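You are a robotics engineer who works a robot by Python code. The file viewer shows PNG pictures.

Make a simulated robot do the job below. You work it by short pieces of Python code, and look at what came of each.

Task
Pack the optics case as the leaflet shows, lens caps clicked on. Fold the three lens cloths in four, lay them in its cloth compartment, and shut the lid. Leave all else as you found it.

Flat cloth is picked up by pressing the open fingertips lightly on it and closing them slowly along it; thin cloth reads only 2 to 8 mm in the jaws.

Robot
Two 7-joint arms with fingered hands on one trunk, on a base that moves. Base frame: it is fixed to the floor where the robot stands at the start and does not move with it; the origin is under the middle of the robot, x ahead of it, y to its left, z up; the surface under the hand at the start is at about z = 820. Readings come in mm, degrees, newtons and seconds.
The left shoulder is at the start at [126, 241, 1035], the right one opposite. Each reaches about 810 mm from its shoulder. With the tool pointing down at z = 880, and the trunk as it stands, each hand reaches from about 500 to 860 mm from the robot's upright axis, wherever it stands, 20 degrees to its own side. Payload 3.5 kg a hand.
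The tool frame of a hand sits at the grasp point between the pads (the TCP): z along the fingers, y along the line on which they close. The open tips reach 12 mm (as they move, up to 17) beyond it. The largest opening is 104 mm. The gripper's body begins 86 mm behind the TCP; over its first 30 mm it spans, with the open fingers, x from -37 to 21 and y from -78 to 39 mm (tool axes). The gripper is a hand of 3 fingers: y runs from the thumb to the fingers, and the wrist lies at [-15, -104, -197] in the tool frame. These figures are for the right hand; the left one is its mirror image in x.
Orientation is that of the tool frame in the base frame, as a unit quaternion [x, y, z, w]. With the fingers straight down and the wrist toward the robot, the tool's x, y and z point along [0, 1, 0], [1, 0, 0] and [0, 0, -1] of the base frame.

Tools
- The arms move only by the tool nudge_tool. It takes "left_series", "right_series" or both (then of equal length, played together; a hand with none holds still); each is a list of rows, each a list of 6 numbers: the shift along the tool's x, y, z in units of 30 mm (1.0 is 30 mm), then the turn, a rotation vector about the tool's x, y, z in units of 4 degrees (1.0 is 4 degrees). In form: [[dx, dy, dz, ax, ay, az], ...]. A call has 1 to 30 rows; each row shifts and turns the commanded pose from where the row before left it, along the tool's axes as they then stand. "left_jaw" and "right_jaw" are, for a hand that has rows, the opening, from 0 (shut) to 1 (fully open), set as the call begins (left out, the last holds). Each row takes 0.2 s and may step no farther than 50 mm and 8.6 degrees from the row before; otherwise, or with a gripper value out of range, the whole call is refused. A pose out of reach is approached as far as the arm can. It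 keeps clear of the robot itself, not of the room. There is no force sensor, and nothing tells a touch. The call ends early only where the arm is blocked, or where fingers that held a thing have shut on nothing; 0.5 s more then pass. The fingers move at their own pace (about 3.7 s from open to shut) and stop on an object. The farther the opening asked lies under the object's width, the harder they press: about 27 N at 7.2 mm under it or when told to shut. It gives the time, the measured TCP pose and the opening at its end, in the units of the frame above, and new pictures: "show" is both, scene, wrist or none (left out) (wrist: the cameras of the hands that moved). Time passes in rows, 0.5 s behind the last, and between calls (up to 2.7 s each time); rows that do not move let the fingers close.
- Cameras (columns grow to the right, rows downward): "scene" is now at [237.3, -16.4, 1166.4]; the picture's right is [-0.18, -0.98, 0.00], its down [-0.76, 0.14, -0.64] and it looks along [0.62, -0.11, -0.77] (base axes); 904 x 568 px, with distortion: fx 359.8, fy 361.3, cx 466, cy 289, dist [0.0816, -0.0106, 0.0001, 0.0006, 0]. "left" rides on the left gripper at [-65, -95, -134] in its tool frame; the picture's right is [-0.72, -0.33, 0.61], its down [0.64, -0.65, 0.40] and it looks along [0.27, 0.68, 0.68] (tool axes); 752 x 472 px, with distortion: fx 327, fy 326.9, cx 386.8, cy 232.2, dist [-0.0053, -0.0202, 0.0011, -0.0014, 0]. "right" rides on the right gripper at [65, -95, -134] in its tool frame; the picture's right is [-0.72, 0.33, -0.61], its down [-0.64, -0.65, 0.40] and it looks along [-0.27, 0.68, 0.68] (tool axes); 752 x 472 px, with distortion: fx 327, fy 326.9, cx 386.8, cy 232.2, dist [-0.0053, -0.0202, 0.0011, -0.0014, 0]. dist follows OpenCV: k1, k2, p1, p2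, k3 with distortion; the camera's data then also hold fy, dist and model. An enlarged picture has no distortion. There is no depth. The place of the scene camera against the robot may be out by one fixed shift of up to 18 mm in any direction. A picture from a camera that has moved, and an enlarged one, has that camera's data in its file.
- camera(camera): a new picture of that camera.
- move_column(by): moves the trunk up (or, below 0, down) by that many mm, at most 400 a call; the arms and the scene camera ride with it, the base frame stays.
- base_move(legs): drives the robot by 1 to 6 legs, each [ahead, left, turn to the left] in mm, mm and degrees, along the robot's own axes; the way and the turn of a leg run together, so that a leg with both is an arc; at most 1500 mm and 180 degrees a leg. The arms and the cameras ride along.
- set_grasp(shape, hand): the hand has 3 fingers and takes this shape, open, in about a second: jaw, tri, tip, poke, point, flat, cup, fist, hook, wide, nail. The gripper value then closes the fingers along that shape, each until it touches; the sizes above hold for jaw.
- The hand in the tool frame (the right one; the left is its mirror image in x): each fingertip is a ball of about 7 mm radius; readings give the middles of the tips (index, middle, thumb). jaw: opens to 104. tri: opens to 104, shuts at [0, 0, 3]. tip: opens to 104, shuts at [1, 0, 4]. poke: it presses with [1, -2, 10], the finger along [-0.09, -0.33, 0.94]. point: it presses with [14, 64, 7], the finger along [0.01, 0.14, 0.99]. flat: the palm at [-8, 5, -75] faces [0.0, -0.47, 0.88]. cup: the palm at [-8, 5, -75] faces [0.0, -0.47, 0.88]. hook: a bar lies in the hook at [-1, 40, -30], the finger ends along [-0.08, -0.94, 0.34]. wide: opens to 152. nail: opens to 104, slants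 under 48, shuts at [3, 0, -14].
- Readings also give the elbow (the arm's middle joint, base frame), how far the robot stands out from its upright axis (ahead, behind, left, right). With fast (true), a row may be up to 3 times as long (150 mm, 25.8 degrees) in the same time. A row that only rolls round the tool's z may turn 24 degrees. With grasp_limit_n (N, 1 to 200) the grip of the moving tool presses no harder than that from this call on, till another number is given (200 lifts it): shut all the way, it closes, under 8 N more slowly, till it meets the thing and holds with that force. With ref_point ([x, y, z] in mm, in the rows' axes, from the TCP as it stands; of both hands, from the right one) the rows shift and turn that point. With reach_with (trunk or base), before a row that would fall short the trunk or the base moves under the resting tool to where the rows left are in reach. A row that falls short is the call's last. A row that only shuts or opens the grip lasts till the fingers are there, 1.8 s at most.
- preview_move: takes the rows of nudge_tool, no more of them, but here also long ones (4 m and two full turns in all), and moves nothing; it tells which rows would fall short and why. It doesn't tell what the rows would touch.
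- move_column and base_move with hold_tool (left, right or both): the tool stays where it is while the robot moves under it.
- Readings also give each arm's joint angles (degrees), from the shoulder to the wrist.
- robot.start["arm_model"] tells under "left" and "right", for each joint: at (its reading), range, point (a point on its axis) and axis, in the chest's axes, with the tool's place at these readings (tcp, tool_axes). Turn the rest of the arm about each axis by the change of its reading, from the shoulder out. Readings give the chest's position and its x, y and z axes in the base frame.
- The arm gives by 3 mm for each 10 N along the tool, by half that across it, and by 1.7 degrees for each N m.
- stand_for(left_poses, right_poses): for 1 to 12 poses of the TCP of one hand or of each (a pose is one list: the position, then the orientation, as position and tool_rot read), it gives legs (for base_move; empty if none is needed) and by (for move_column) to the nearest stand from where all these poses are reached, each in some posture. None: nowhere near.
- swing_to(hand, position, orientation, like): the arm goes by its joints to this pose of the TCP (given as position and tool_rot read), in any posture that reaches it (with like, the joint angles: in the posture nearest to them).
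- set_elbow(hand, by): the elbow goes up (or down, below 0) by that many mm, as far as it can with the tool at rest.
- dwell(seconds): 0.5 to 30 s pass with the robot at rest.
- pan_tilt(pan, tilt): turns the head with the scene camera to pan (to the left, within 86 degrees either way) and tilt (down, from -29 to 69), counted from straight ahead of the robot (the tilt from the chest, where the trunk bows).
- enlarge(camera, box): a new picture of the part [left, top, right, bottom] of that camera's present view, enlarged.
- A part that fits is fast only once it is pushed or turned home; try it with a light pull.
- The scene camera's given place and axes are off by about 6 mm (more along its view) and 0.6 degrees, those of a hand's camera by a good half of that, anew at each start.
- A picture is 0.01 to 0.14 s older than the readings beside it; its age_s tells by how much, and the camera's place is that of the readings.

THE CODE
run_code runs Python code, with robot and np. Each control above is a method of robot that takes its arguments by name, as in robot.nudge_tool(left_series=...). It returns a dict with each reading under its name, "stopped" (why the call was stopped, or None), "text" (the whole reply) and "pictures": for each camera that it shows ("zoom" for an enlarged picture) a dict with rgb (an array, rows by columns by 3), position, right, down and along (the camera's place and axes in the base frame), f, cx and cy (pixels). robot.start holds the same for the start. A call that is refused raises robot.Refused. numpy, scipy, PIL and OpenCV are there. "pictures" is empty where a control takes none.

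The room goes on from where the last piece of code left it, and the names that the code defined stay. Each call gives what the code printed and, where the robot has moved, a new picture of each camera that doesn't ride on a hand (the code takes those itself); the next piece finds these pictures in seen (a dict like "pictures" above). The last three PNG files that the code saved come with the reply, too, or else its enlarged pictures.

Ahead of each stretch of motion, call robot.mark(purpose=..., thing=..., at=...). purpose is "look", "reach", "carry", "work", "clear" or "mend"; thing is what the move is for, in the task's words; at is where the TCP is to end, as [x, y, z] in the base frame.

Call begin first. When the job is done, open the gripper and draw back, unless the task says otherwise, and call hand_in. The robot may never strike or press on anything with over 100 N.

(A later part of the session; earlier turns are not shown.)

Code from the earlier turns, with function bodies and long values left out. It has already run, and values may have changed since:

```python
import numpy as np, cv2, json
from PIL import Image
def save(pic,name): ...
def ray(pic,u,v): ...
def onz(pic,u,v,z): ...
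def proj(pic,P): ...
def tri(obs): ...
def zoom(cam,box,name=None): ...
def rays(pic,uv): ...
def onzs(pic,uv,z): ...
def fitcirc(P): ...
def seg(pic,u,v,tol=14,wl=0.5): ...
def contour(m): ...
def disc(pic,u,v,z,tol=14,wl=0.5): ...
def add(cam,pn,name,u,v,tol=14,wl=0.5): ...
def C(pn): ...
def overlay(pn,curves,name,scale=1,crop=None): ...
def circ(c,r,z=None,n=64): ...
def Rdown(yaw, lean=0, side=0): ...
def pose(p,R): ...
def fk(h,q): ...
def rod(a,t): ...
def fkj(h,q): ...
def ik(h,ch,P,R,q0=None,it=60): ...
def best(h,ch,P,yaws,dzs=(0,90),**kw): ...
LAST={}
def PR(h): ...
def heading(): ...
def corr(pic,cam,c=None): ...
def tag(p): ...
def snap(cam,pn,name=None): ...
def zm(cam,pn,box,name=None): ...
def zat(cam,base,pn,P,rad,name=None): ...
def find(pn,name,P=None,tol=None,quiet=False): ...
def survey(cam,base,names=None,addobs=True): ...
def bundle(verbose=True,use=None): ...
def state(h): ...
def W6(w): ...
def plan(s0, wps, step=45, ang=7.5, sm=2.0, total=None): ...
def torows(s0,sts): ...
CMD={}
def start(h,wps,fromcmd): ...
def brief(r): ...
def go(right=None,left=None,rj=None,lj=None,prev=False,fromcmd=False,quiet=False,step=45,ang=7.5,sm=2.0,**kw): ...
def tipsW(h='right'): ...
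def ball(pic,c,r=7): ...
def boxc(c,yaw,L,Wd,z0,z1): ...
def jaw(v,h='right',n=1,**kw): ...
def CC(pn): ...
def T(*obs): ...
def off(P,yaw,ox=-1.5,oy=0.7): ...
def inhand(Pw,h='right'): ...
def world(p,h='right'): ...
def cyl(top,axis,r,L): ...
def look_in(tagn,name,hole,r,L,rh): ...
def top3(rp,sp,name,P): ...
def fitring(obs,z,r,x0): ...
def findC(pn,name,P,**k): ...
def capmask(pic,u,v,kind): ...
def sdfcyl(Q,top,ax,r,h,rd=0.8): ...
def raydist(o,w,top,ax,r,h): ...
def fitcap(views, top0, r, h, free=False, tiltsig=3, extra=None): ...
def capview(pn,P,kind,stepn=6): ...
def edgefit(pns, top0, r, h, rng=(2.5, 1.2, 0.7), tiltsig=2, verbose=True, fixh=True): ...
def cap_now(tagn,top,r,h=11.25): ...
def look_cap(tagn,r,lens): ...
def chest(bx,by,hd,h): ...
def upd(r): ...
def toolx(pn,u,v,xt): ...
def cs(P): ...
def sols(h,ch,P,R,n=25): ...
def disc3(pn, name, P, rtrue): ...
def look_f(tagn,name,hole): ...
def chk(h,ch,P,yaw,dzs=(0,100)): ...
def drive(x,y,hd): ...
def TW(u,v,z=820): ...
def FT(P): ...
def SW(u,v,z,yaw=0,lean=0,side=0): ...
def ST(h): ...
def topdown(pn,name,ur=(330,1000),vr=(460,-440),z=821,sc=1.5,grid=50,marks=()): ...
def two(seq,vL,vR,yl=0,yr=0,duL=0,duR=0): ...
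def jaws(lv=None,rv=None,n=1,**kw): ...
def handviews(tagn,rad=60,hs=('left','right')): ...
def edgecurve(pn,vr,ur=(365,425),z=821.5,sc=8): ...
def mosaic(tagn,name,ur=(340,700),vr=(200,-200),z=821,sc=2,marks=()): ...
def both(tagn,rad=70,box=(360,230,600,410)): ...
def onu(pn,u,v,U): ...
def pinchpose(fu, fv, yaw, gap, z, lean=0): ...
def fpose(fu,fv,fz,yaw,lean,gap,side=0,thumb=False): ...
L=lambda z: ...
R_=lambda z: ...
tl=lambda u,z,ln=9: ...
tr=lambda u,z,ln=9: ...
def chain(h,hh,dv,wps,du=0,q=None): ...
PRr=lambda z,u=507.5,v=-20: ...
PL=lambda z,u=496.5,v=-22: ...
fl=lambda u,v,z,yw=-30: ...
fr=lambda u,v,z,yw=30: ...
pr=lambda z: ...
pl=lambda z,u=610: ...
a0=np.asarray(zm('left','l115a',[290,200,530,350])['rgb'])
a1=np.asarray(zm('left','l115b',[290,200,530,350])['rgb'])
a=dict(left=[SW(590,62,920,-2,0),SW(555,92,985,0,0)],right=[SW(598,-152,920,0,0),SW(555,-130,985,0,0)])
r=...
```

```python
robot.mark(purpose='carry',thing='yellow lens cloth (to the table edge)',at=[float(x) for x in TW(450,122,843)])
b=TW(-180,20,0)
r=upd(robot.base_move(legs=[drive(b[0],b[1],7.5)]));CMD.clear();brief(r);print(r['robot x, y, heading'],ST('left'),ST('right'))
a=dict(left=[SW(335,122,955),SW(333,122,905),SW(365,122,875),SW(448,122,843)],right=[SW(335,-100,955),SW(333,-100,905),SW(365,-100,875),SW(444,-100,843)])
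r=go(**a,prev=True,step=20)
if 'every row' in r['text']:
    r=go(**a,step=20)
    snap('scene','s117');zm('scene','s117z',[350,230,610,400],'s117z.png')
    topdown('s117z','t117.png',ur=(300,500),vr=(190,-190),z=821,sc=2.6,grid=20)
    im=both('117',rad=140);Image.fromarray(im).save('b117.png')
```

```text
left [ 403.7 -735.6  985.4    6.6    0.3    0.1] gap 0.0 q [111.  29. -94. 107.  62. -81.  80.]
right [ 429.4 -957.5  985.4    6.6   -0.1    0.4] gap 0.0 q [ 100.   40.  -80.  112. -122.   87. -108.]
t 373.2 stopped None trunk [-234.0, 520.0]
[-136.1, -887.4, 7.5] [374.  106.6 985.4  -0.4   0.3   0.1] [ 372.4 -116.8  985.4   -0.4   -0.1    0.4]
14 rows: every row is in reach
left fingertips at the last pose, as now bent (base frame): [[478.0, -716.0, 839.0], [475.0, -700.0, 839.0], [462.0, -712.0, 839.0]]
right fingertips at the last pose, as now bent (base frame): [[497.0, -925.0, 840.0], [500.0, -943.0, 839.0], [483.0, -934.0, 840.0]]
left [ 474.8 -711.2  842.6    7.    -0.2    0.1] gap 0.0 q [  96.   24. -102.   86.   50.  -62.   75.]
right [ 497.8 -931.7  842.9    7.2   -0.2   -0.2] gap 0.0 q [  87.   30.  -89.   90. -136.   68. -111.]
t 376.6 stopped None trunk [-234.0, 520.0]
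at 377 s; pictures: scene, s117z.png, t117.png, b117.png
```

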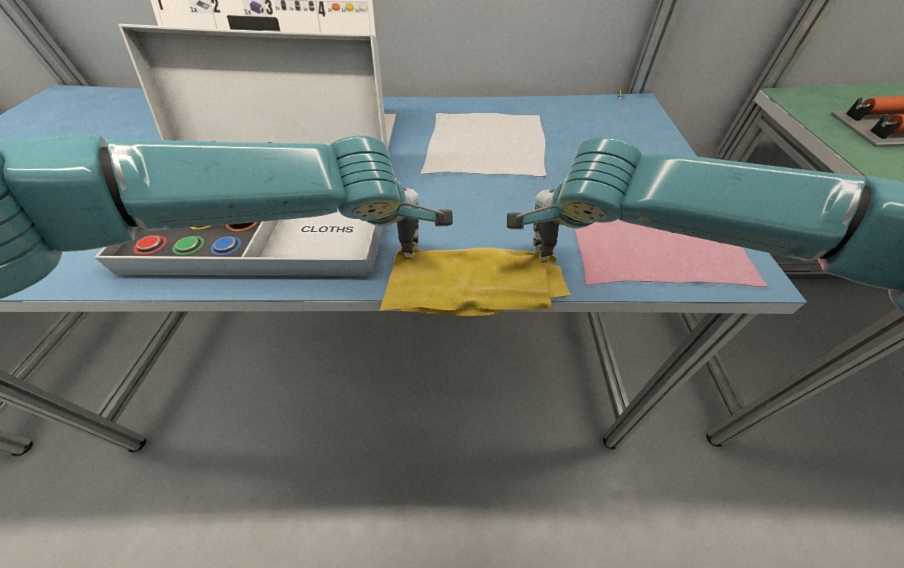

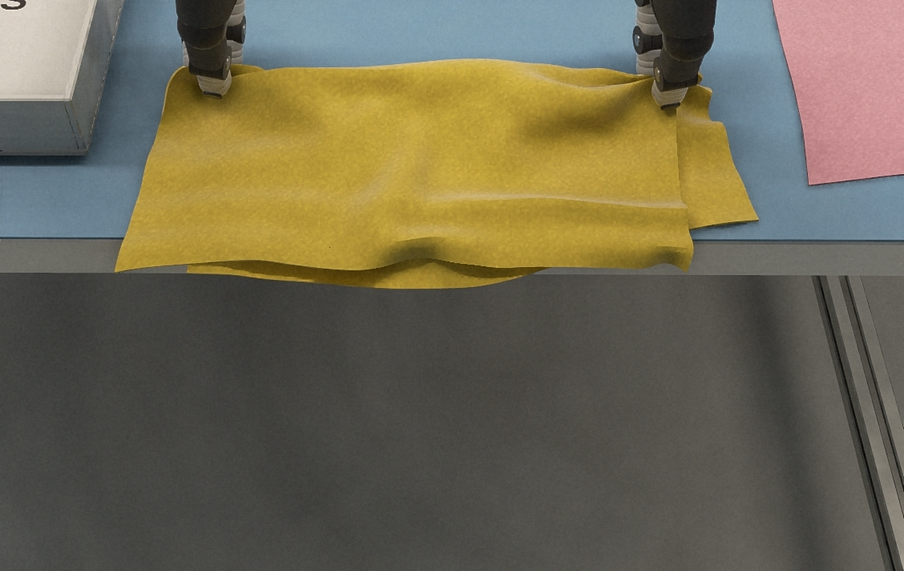

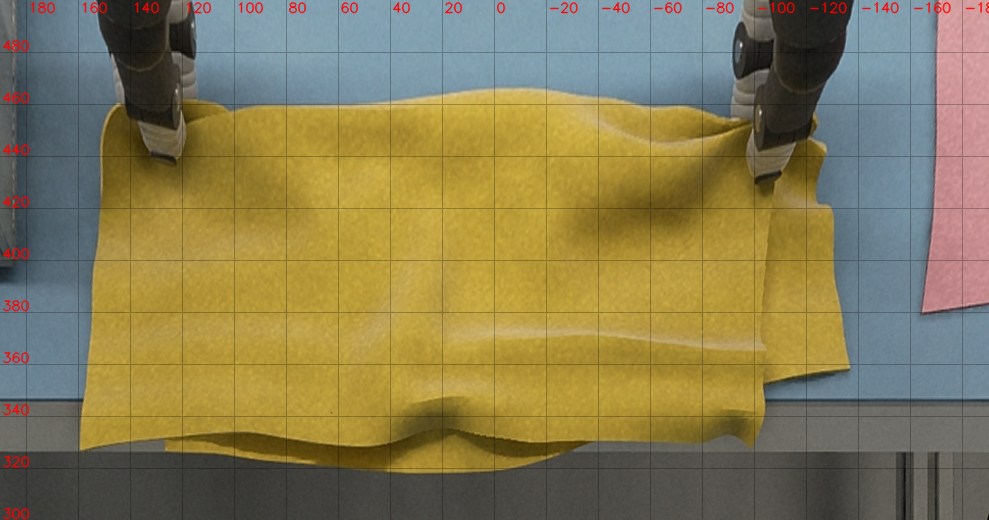

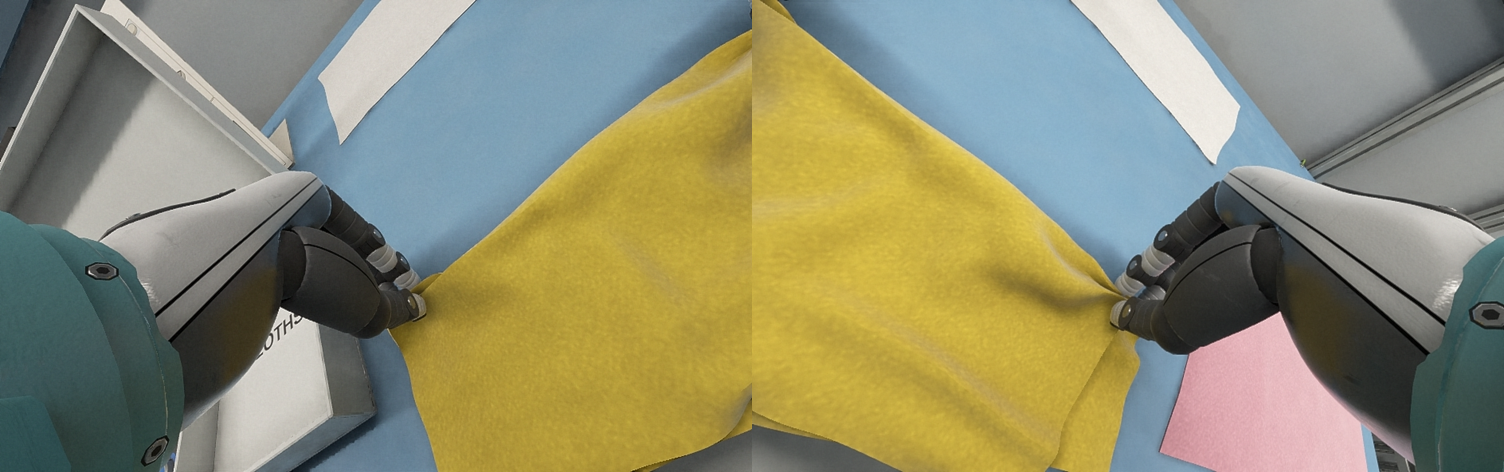

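```python
r=jaws(.28,.28)
fl=lambda u,v,z:fpose(u,v,z,0,-14,29);fr=lambda u,v,z:fpose(u,v,z,0,-14,29)
a=dict(left=[SW(446,124,858,0,-3),fl(400,136,850),fl(385,138,838),(fl(385,138,828.8),3)],right=[SW(442,-98,858,0,-3),fr(400,-82,850),fr(385,-80,838),(fr(385,-80,828.8),3)])
r=go(**a,prev=True,step=18,sm=1)
if 'every row' in r['text']:
    robot.mark(purpose='work',thing='yellow lens cloth (even the edges)',at=[float(x) for x in fr(405,-115,829)[:3]])
    r=go(**a,step=18,sm=1)
    print([FT(t).round(1) for t in tipsW('left')],[FT(t).round(1) for t in tipsW('right')])
    snap('scene','s118');zm('scene','s118z',[360,215,600,340],'s118z.png')
    topdown('s118z','t118.png',ur=(300,500),vr=(190,-190),z=821,sc=2.6,grid=20)
    im=both('118',rad=110);Image.fromarray(im).save('b118.png')
```

```text
left gap 31.7 tips [[-5.3, 22.1, 4.6], [10.5, 21.8, 3.6], [0.1, -23.2, 2.1]] [447.5 122.1 842.9   0.1  -0.2   0. ]
right gap 29.3 tips [[6.3, 21.6, 4.3], [-11.1, 22.9, 4.2], [0.2, -23.7, 3.4]] [ 443.4 -100.   842.9    0.1   -0.1   -0.1]
t 378.0 None
10 rows: every row is in reach
left fingertips at the last pose, as now bent (base frame): [[412.0, -709.0, 829.0], [411.0, -692.0, 830.0], [369.0, -708.0, 841.0]]
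right fingertips at the last pose, as now bent (base frame): [[437.0, -913.0, 829.0], [440.0, -930.0, 829.0], [395.0, -924.0, 841.0]]
left [ 390.6 -706.1  837.8    6.9  -13.8   -0.2] gap 31.7 q [  97.   30. -101.   97.   63.  -70.   74.]
right [ 417.9 -921.7  838.4    6.9  -13.9   -0.1] gap 29.3 q [  88.   30.  -88.   97. -124.   79. -110.]
t 380.5 stopped None trunk [-234.0, 520.0]
[array([384.9, 132.1, 828.1]), array([384.9, 148. , 829.1]), array([341.5, 137.6, 841.3])] [array([385.3, -73.6, 829. ]), array([385. , -90.9, 829.8]), array([344.5, -80.4, 840.5])]
at 381 s; pictures: scene, s118z.png, t118.png, b118.png
```

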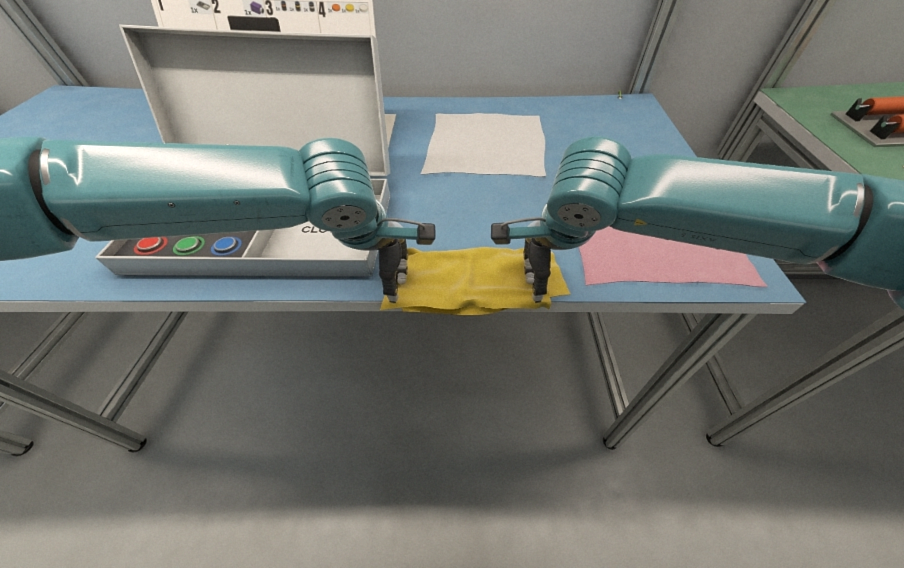

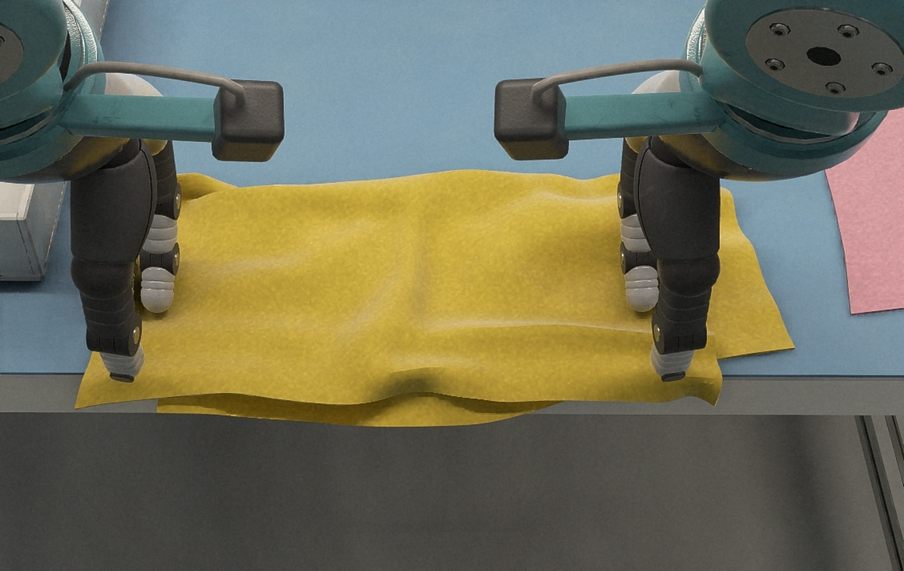

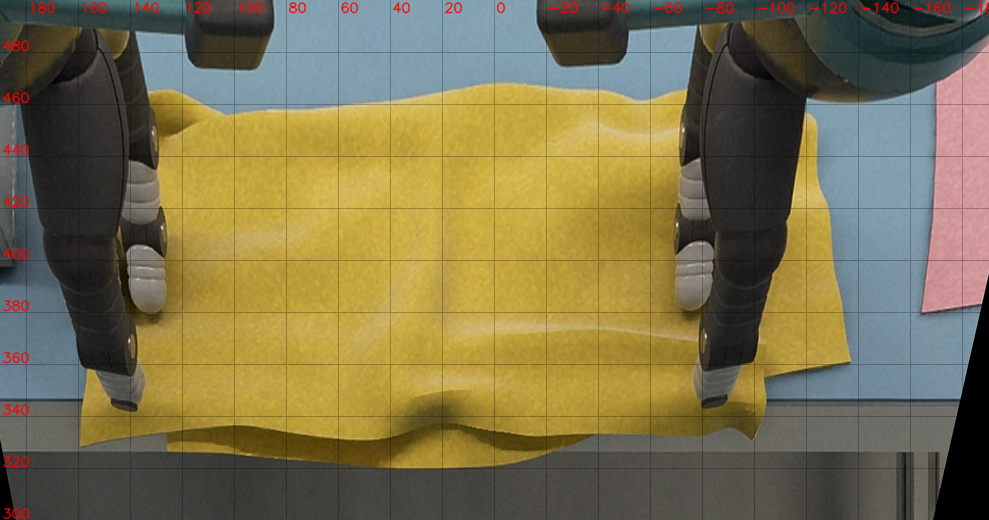

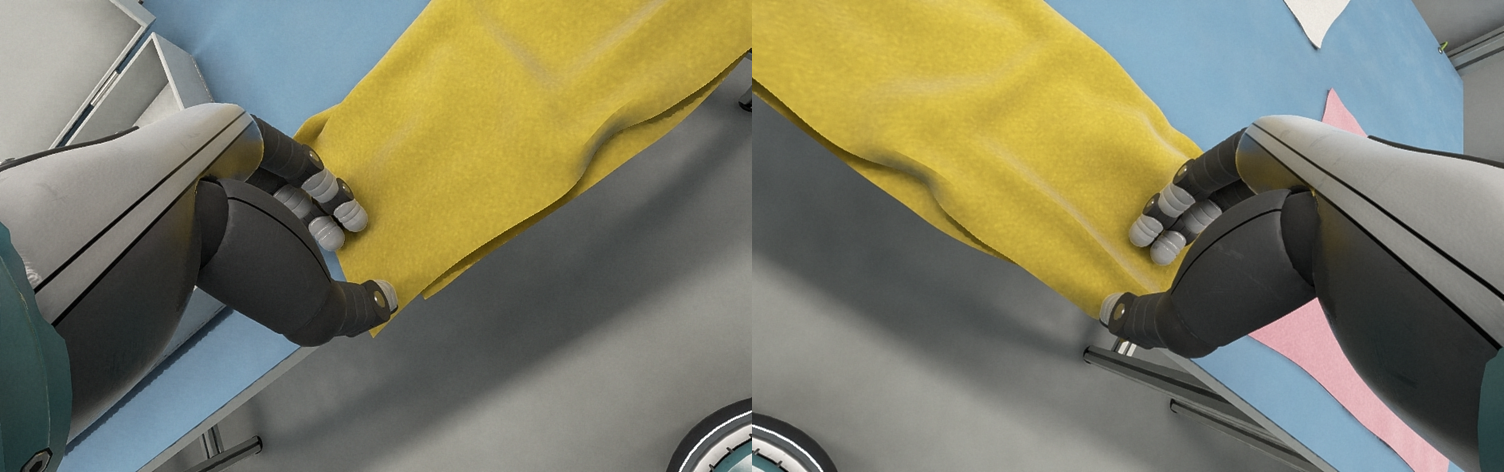

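```python
r=go(left=[(fl(385,138,827.3),1),fl(385,107,827.5)],right=[(fr(385,-80,828.0),1),fr(404,-115,828.0)],step=7,sm=.5,fromcmd=True)
print([FT(t).round(1) for t in tipsW('left')],[FT(t).round(1) for t in tipsW('right')])
snap('scene','s119');zm('scene','s119z',[360,215,600,340],'s119z.png')
topdown('s119z','t119.png',ur=(300,500),vr=(190,-190),z=821,sc=2.6,grid=20)
im=both('119',rad=110);Image.fromarray(im).save('b119.png')
```

```text
left [ 394.5 -735.7  837.9    7.   -13.6   -0.2] gap 30.8 q [  96.   26. -100.   95.   62.  -71.   76.]
right [ 439.7 -953.   838.8    7.1  -13.8   -0.1] gap 27.7 q [  88.   33.  -87.   94. -122.   76. -115.]
t 382.5 stopped None trunk [-234.0, 520.0]
[array([383.3, 101. , 828.8]), array([385.2, 118.1, 829.2]), array([341.8, 107.7, 841.3])] [array([ 403.1, -107.2,  829.4]), array([ 402.9, -124.5,  830.3]), array([ 362.3, -114.2,  840.9])]
at 382 s; pictures: scene, s119z.png, t119.png, b119.png
```

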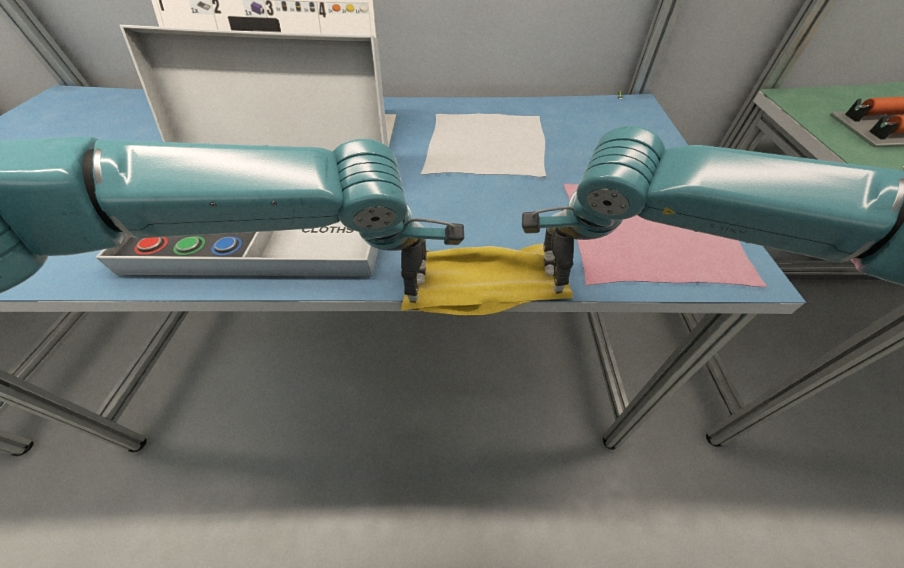

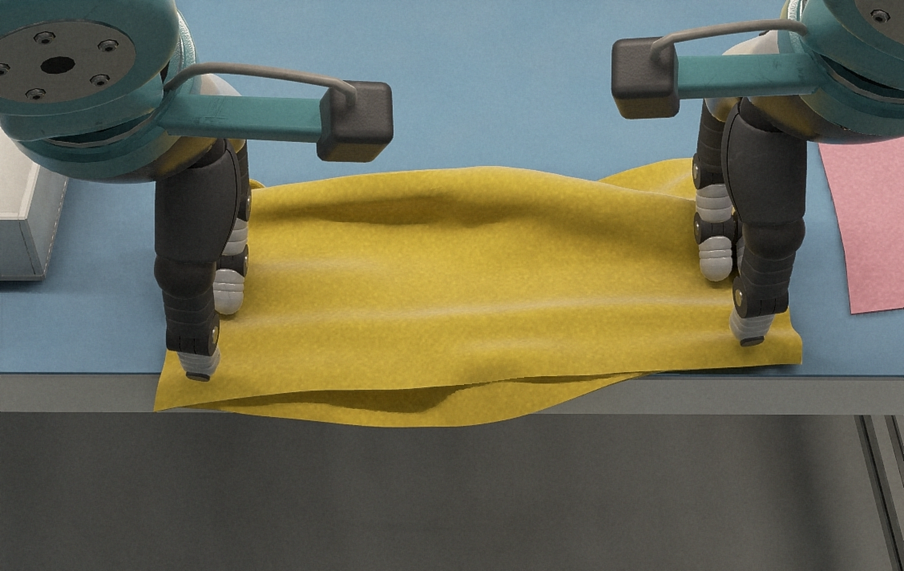

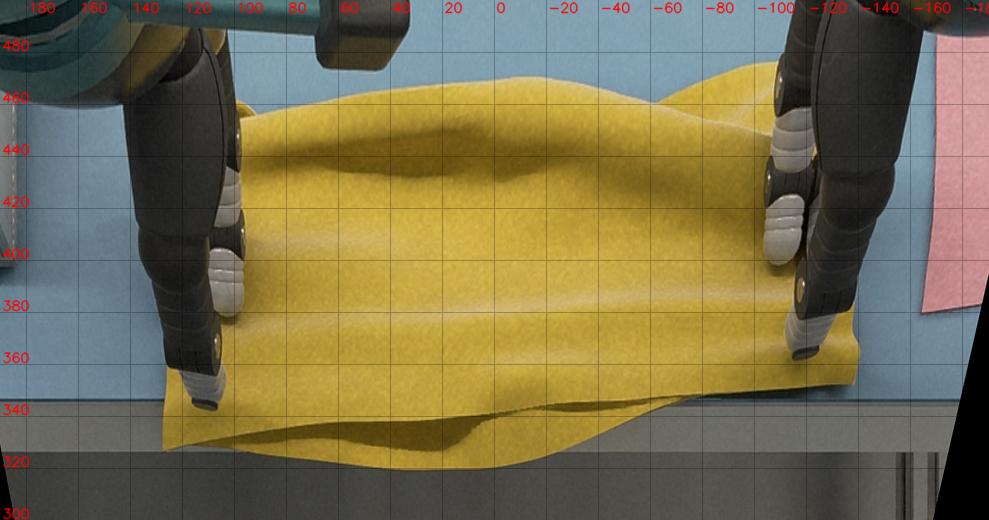

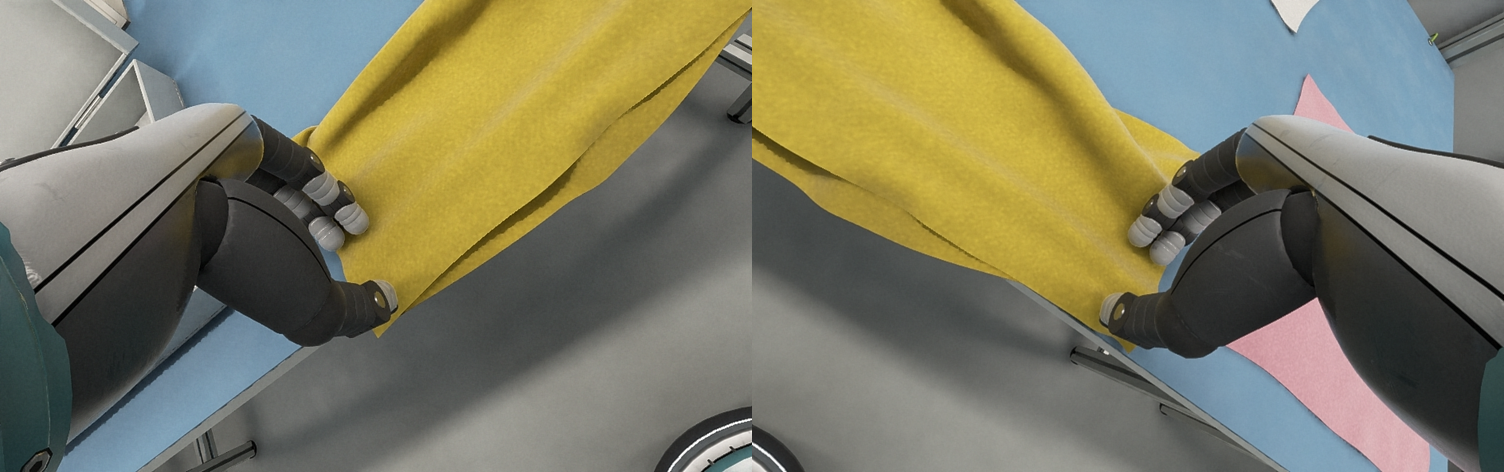

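```python
a=dict(left=[(fl(379,107,827.5),6),fl(379,107,850),SW(335,70,880,0,10),SW(300,15,850,0,42),SW(303,-5,832,0,50)],right=[(fr(402,-115,828),6),fr(402,-115,850),SW(410,-100,880,0,-5),SW(440,-60,880,0,0),SW(450,-40,875,0,0)])
r=go(**a,prev=True,step=22,sm=1,fromcmd=True)
if 'every row' in r['text']:
    r=go(left=a['left'][:2],right=a['right'][:2],step=14,sm=.5,fromcmd=True,quiet=True)
    robot.mark(purpose='reach',thing='yellow lens cloth free edge',at=[float(x) for x in TW(341,-5,825)])
    r=go(left=a['left'][2:],right=a['right'][2:],step=24,lj=44/104,rj=42/104,fromcmd=True)
    print([FT(t).round(1) for t in tipsW('left')])
    snap('scene','s120');zm('scene','s120z',[360,215,600,340],'s120z.png')
    snap('left','l120');zm('left','l120z',[260,60,700,400],'l120z.png')
    snap('right','r120');topdown('r120','t120.png',ur=(300,500),vr=(190,-190),z=824,sc=2.6,grid=20)
```

```text
12 rows: every row is in reach
left fingertips at the last pose, as now bent (base frame): [[364.0, -859.0, 844.0], [362.0, -842.0, 846.0], [334.0, -856.0, 813.0]]
right fingertips at the last pose, as now bent (base frame): [[519.0, -863.0, 871.0], [520.0, -880.0, 871.0], [476.0, -874.0, 872.0]]
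left [ 347.1 -854.8  832.1    6.4   50.3    0.2] gap 42.4 q [  77.    1. -123.  104.  -20. -113.  116.]
right [ 497.  -872.   874.8    6.9   -0.    -0.2] gap 40.9 q [  91.   20.  -88.   84. -134.   73. -110.]
t 387.1 stopped None trunk [-234.0, 520.0]
[array([324.1, -10.9, 851.4]), array([324.9,   6.1, 853.1]), array([285.8,  -5.2, 806.7])]
at 387 s; pictures: scene, s120z.png, l120z.png, t120.png
```

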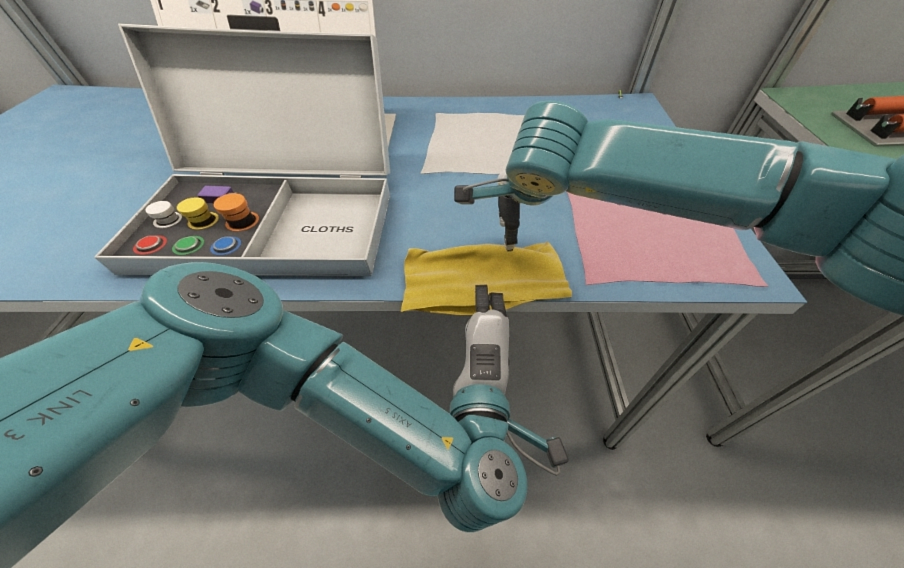

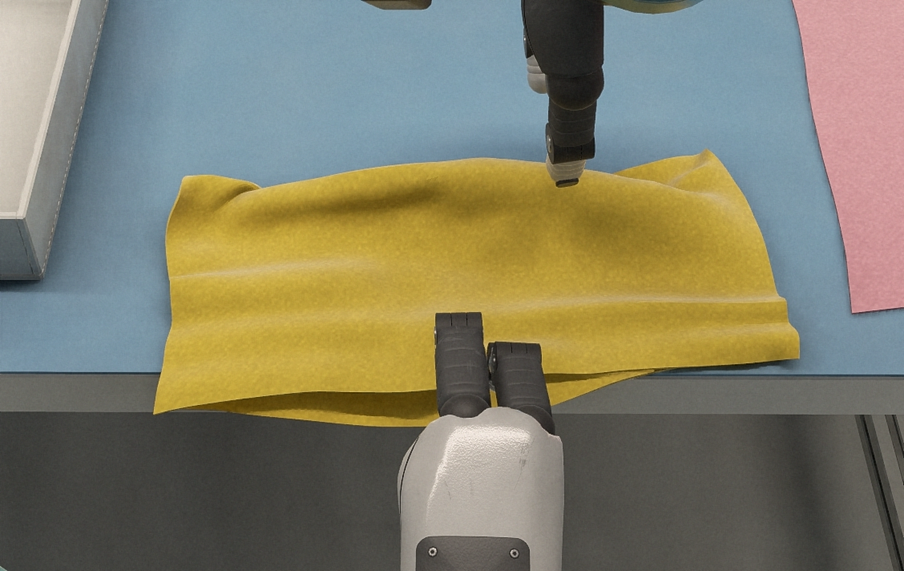

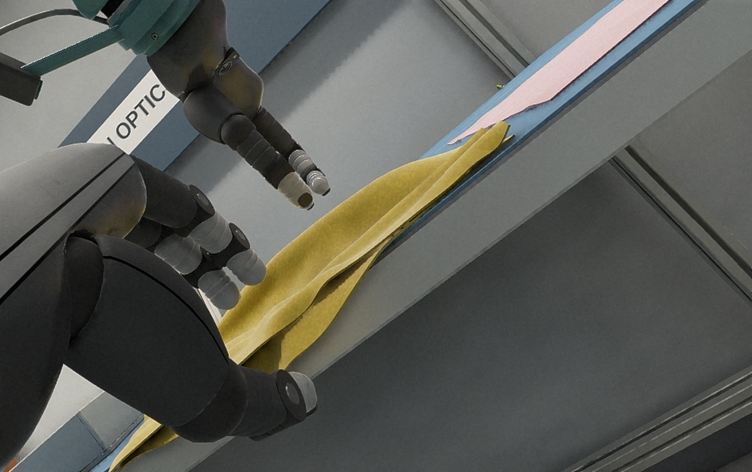

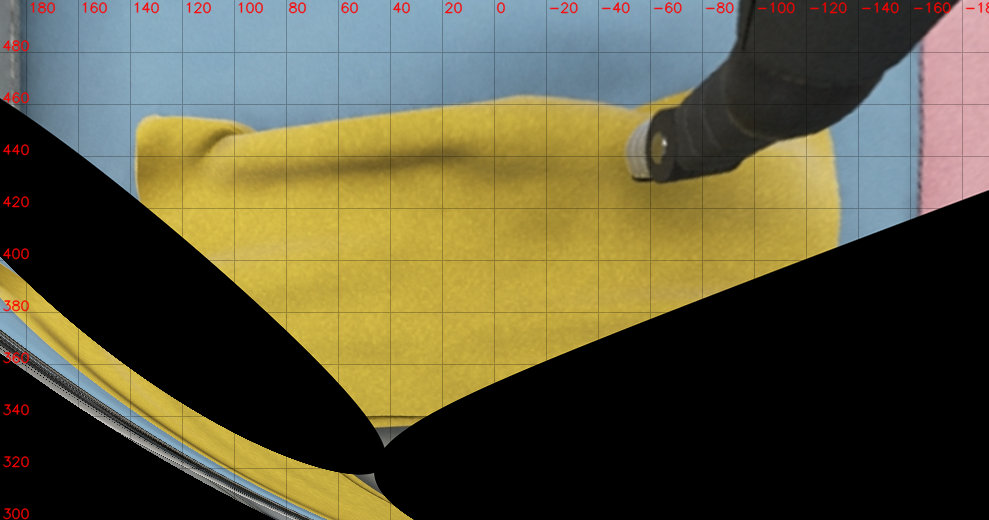

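```python
p=zm('left','l120y',[380,170,560,330])
im=np.asarray(p['rgb']).astype(np.uint8).copy();print(im.shape)
for px in ((500,423),(440,427),(560,404)):
    o,w=ray(C('s119z'),*px)
    for z in range(800,825,4):
        P=o+w*(z-o[2])/w[2];uv=proj(C('l120y'),P)[0];cv2.circle(im,(int(uv[0]),int(uv[1])),2,(255,0,255),-1);cv2.putText(im,'%d'%z,(int(uv[0])+4,int(uv[1])),0,.35,(255,255,255),1)
        if z in(808,820): print(px,FT(P).round(1))
for v in range(-100,20,10):
    for z,c in((819.5,(255,0,0)),(780,(0,255,0))):
        uv=proj(C('l120y'),TW(347,v,z))[0];cv2.circle(im,(int(uv[0]),int(uv[1])),2,c,-1)
Image.fromarray(im).save('e120.png')
```

```text
(472, 752, 3)
(500, 423) [330.9 -13.4 808. ]
(500, 423) [322.2 -12.5 820. ]
(440, 427) [328.7  11.4 808. ]
(440, 427) [320.1  11.7 820. ]
(560, 404) [340.7 -38.8 808. ]
(560, 404) [331.8 -37.2 820. ]
at 387 s; pictures: e120.png
```

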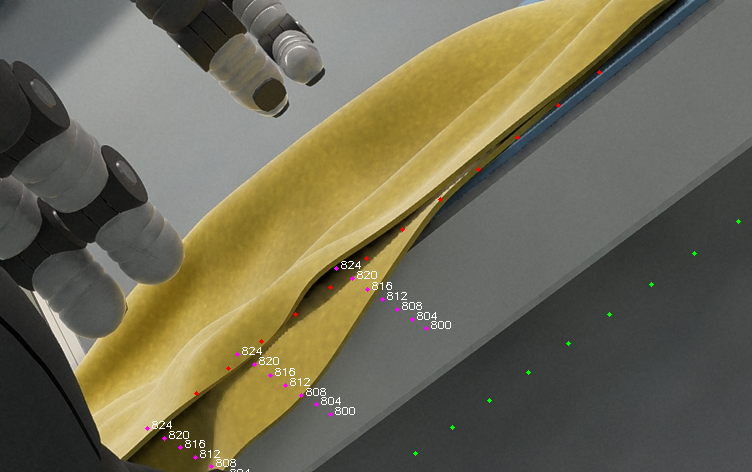

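```python
tl=lambda u,z,v=-6:SW(u+17.2,v,z+25.4,0,50)
a=dict(left=[tl(312,796),(tl(336,795.5),8),(tl(336,816),6),(tl(339.5,824),4)])
r=go(**a,prev=True,step=12,sm=.7)
if 'every row' in r['text']:
    r=go(**a,step=12,sm=.7)
    print([FT(t).round(1) for t in tipsW('left')])
    a0=np.asarray(zm('left','l121a',[320,200,520,345])['rgb'])
    r=go(left=[SW(342.5,-6,831.8,0,50)],step=3.0,sm=0,lj=0,grasp_limit_n=15,fromcmd=True)
    print([FT(t).round(1) for t in tipsW('left')],LAST['left_fingertips'])
    a1=np.asarray(zm('left','l121b',[320,200,520,345])['rgb'])
    Image.fromarray(np.concatenate([a0,a1],1).astype(np.uint8)).save('z121.png')
    snap('scene','s121');zm('scene','s121z',[360,215,600,340],'s121z.png')
```

```text
12 rows: every row is in reach
left fingertips at the last pose, as now bent (base frame): [[423.0, -852.0, 868.0], [420.0, -836.0, 868.0], [383.0, -852.0, 824.0]]
left [ 400.7 -849.4  848.4    7.6   49.7   -0.6] gap 42.4 q [  68.    8. -105.   99.  -31.  -98.  102.]
right [ 497.  -872.1  874.7    6.9   -0.    -0.2] gap 40.9 q [  91.   20.  -88.   84. -134.   73. -110.]
t 389.8 stopped None trunk [-234.0, 520.0]
[array([378.2, -11.7, 867.5]), array([378.9,   5.3, 869.1]), array([339.4,  -6.8, 823.2])]
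left [ 387.  -851.1  831.6    7.6   49.8   -0.6] gap 0.0 q [  63.    8. -104.   99.  -35.  -98.  101.]
right [ 497.  -872.1  874.8    6.9   -0.    -0.2] gap 40.9 q [  91.   20.  -88.   84. -134.   73. -110.]
t 391.9 stopped None trunk [-234.0, 520.0]
[array([350.1, -12.8, 830.9]), array([348.3,   4.4, 830. ]), array([340.6,  -6.2, 821.7])] [[-6.8, 3.8, 5.6], [10.4, 2.0, 4.8], [-0.1, -9.3, 4.3]]
at 392 s; pictures: scene, z121.png, s121z.png
```

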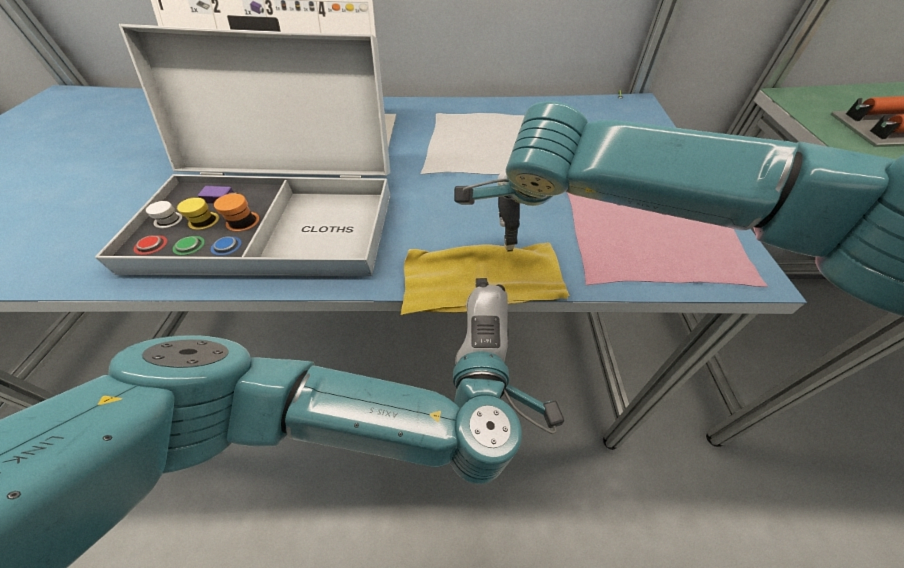

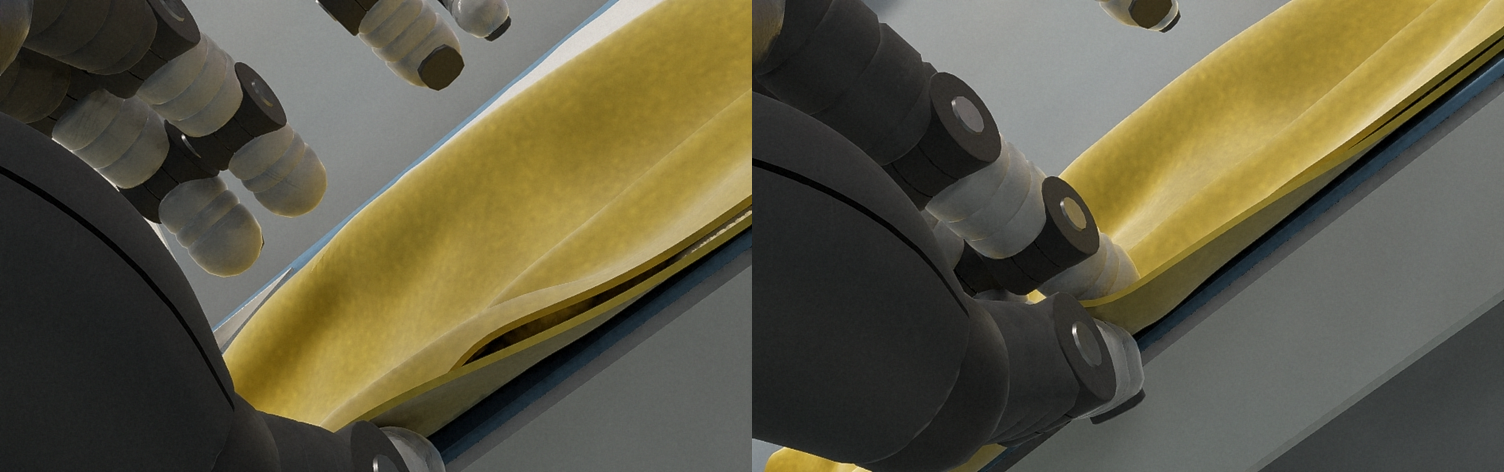

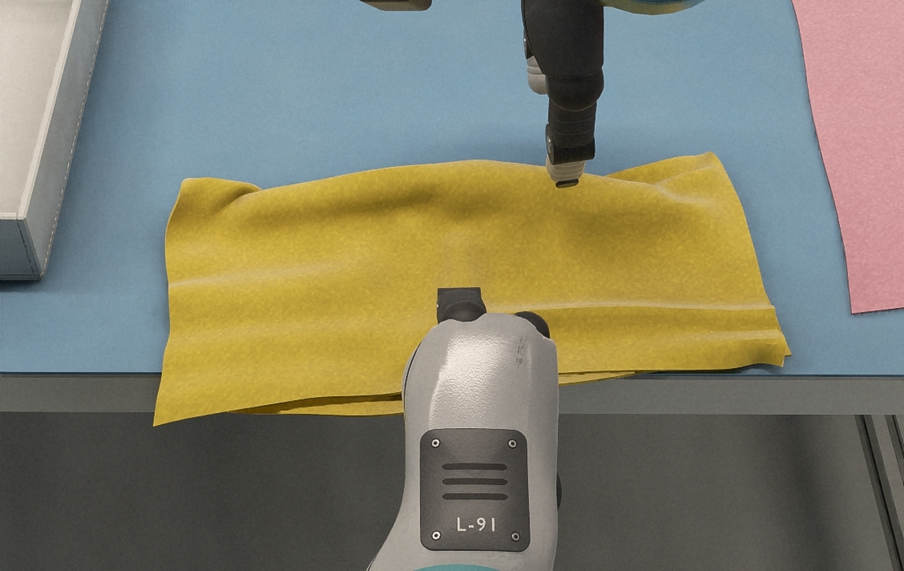

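```python
pr=lambda z,ln=-2:SW(446,2,z,0,ln)
a=dict(right=[SW(447,-5,868,0,-2),pr(848),(pr(833.5),4)])
r=go(**a,prev=True,step=14,sm=1)
if 'every row' in r['text']:
    robot.mark(purpose='reach',thing='yellow lens cloth crease',at=[float(x) for x in pr(833)[:3]])
    r=go(**a,step=14,sm=1)
    print([FT(t).round(1) for t in tipsW('right')])
    a0=np.asarray(zm('right','r122a',[250,190,490,340])['rgb'])
    r=jaws(None,0,grasp_limit_n=15)
    a1=np.asarray(zm('right','r122b',[250,190,490,340])['rgb'])
    Image.fromarray(np.concatenate([a0,a1],1).astype(np.uint8)).save('z122.png')
    b=dict(left=[SW(342,-6,842,0,50),SW(342,-5,875,0,45)],right=[(pr(840),4),SW(446,-2,875,0,-5)])
    r=go(**b,prev=True,step=12,fromcmd=True)
    if 'every row' in r['text']:
        robot.mark(purpose='work',thing='yellow lens cloth (second fold)',at=[float(x) for x in TW(446,-2,875)])
        r=go(**b,step=12,fromcmd=True)
        print(LAST['left_fingertips'],LAST['right_fingertips'])
        im=both('122',rad=100);Image.fromarray(im).save('b122.png')
        snap('scene','s122');zm('scene','s122z',[360,200,600,340],'s122z.png')
```

```text
9 rows: every row is in reach
right fingertips at the last pose, as now bent (base frame): [[515.0, -821.0, 829.0], [517.0, -838.0, 829.0], [460.0, -834.0, 832.0]]
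left [ 386.4 -850.9  831.6    7.5   49.8   -0.5] gap 0.0 q [  63.    8. -104.   99.  -35.  -98.  101.]
right [ 487.6 -829.5  833.8    6.9   -1.9    0.1] gap 40.9 q [  88.   12.  -90.   75. -135.   71. -108.]
t 394.7 stopped None trunk [-234.0, 520.0]
[array([473.6,   8.9, 829.8]), array([473.8,  -7.5, 829. ]), array([416.6,   4.2, 832.3])]
right gap 0.0 tips [[5.0, 3.1, 4.7], [-11.5, 2.8, 3.9], [-1.3, -9.7, 3.8]] [446.3   2.7 833.9  -0.1  -1.9   0.1]
t 397.8 None
7 rows: every row is in reach
left fingertips at the last pose, as now bent (base frame): [[391.0, -851.0, 874.0], [389.0, -839.0, 871.0], [382.0, -848.0, 865.0]]
right fingertips at the last pose, as now bent (base frame): [[491.0, -829.0, 871.0], [493.0, -845.0, 871.0], [479.0, -837.0, 872.0]]
left [ 386.3 -849.9  874.7    7.4   45.    -0.5] gap 0.0 q [  67.   10.  -98.  108.  -27. -100.   94.]
right [ 489.1 -834.6  875.4    6.9   -5.     0.1] gap 0.0 q [  92.   12.  -87.   75. -128.   75. -113.]
t 399.6 stopped None trunk [-234.0, 520.0]
[[-2.2, 2.6, 3.8], [9.3, 0.5, 5.2], [1.7, -8.7, 4.1]] [[5.0, 3.1, 4.7], [-11.5, 2.5, 3.6], [-1.3, -9.7, 3.8]]
at 400 s; pictures: scene, z122.png, b122.png, s122z.png
```

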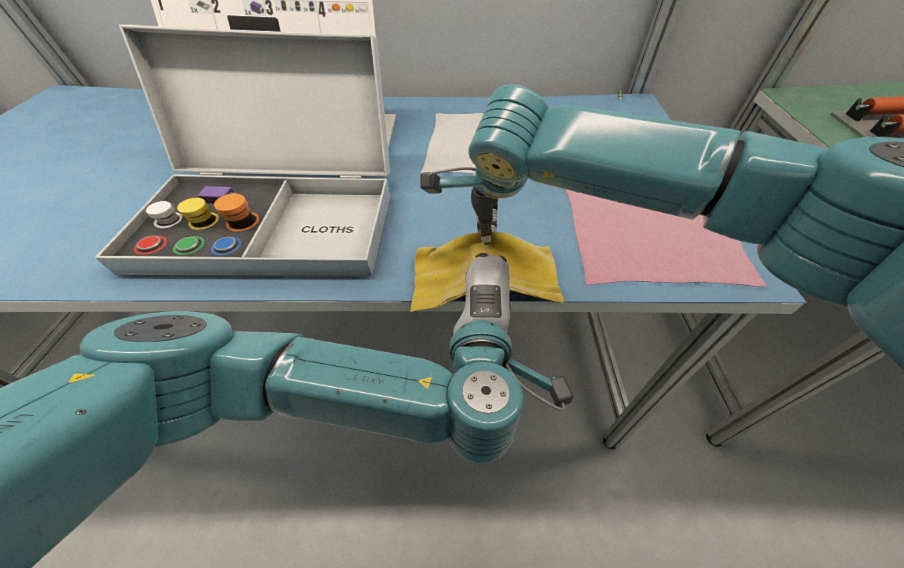

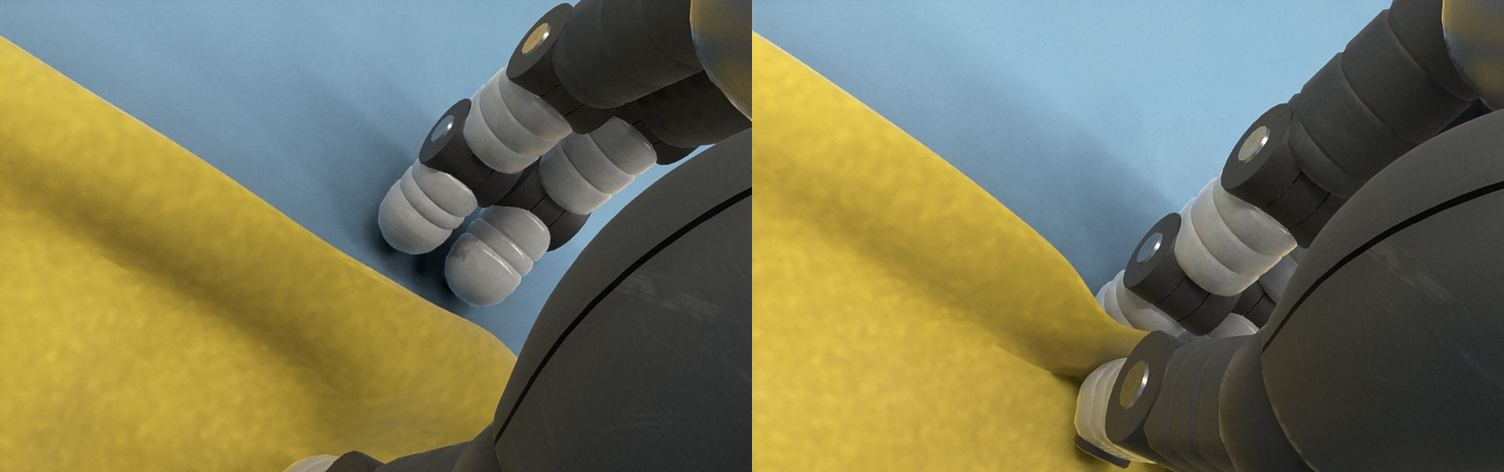

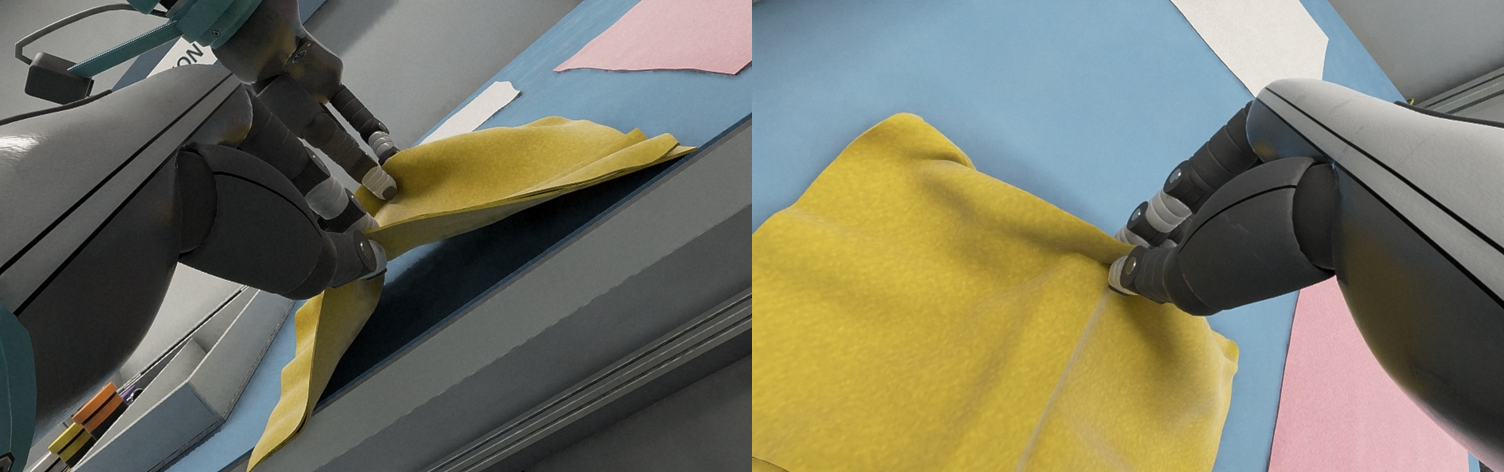

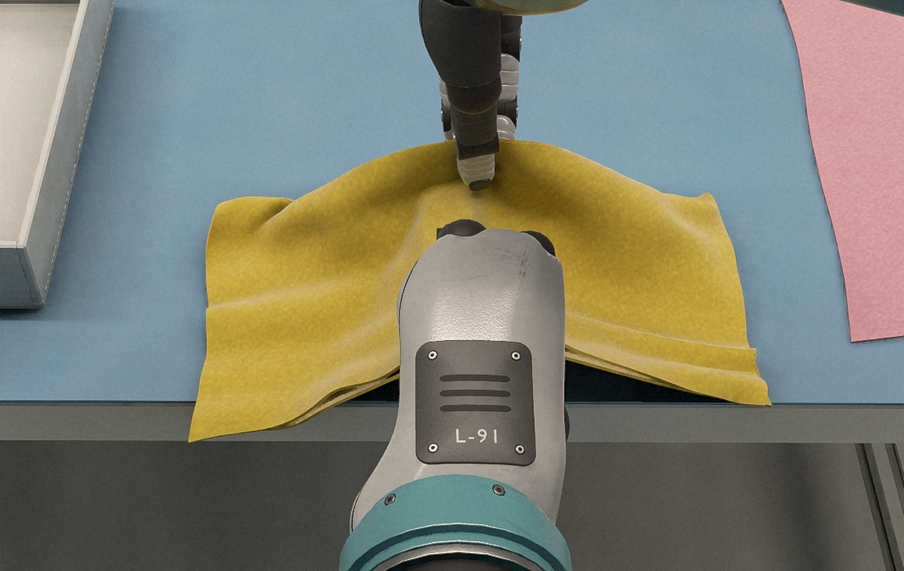

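```python
for dv in (260,290): print(chain('left',100,dv,[SW(462,dv-25,1012,0,22),SW(462,200,965,0,22),SW(462,345,842,0,22)],-60),chain('right',100,dv,[SW(566,dv-25,1012,0,-6),SW(566,200,965,0,-6),SW(566,345,842,0,-6)],-60))
a=dict(left=[SW(342,-4,940,0,33),SW(342,-4,1010,0,22)],right=[SW(446,-4,940,0,-6),SW(446,-4,1010,0,-6)])
r=go(**a,prev=True,step=18)
if 'every row' in r['text']:
    r=go(**a,step=18)
    print(LAST['left_fingertips'],LAST['right_fingertips'])
    im=both('123',rad=150);Image.fromarray(im).save('b123.png')
    snap('scene','s123');zm('scene','s123z',[360,140,620,340],'s123z.png')
```

```text
[(21, 113), (19, 106), (24, 120)] [(35, 72), (41, 79), (12, 46)]
[(21, 113), (19, 100), (24, 116)] [(35, 72), (44, 82), (19, 55)]
10 rows: every row is in reach
left fingertips at the last pose, as now bent (base frame): [[390.0, -851.0, 1007.0], [387.0, -839.0, 1005.0], [379.0, -849.0, 1003.0]]
right fingertips at the last pose, as now bent (base frame): [[490.0, -831.0, 1005.0], [491.0, -847.0, 1006.0], [478.0, -839.0, 1007.0]]
left [ 386.4 -848.9 1009.3    7.    21.9    0.3] gap 0.0 q [  80.    5.  -68.  114.   13. -112.   72.]
right [ 488.2 -836.1 1009.2    7.3   -5.9    0.1] gap 0.0 q [ 105.   11.  -80.   73. -117.   86. -120.]
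t 402.1 stopped None trunk [-234.0, 520.0]
[[-2.2, 2.6, 3.8], [9.3, 0.5, 5.2], [1.7, -8.7, 4.1]] [[5.0, 3.1, 4.7], [-11.5, 2.5, 3.6], [-1.3, -9.7, 3.8]]
at 403 s; pictures: scene, b123.png, s123z.png
```

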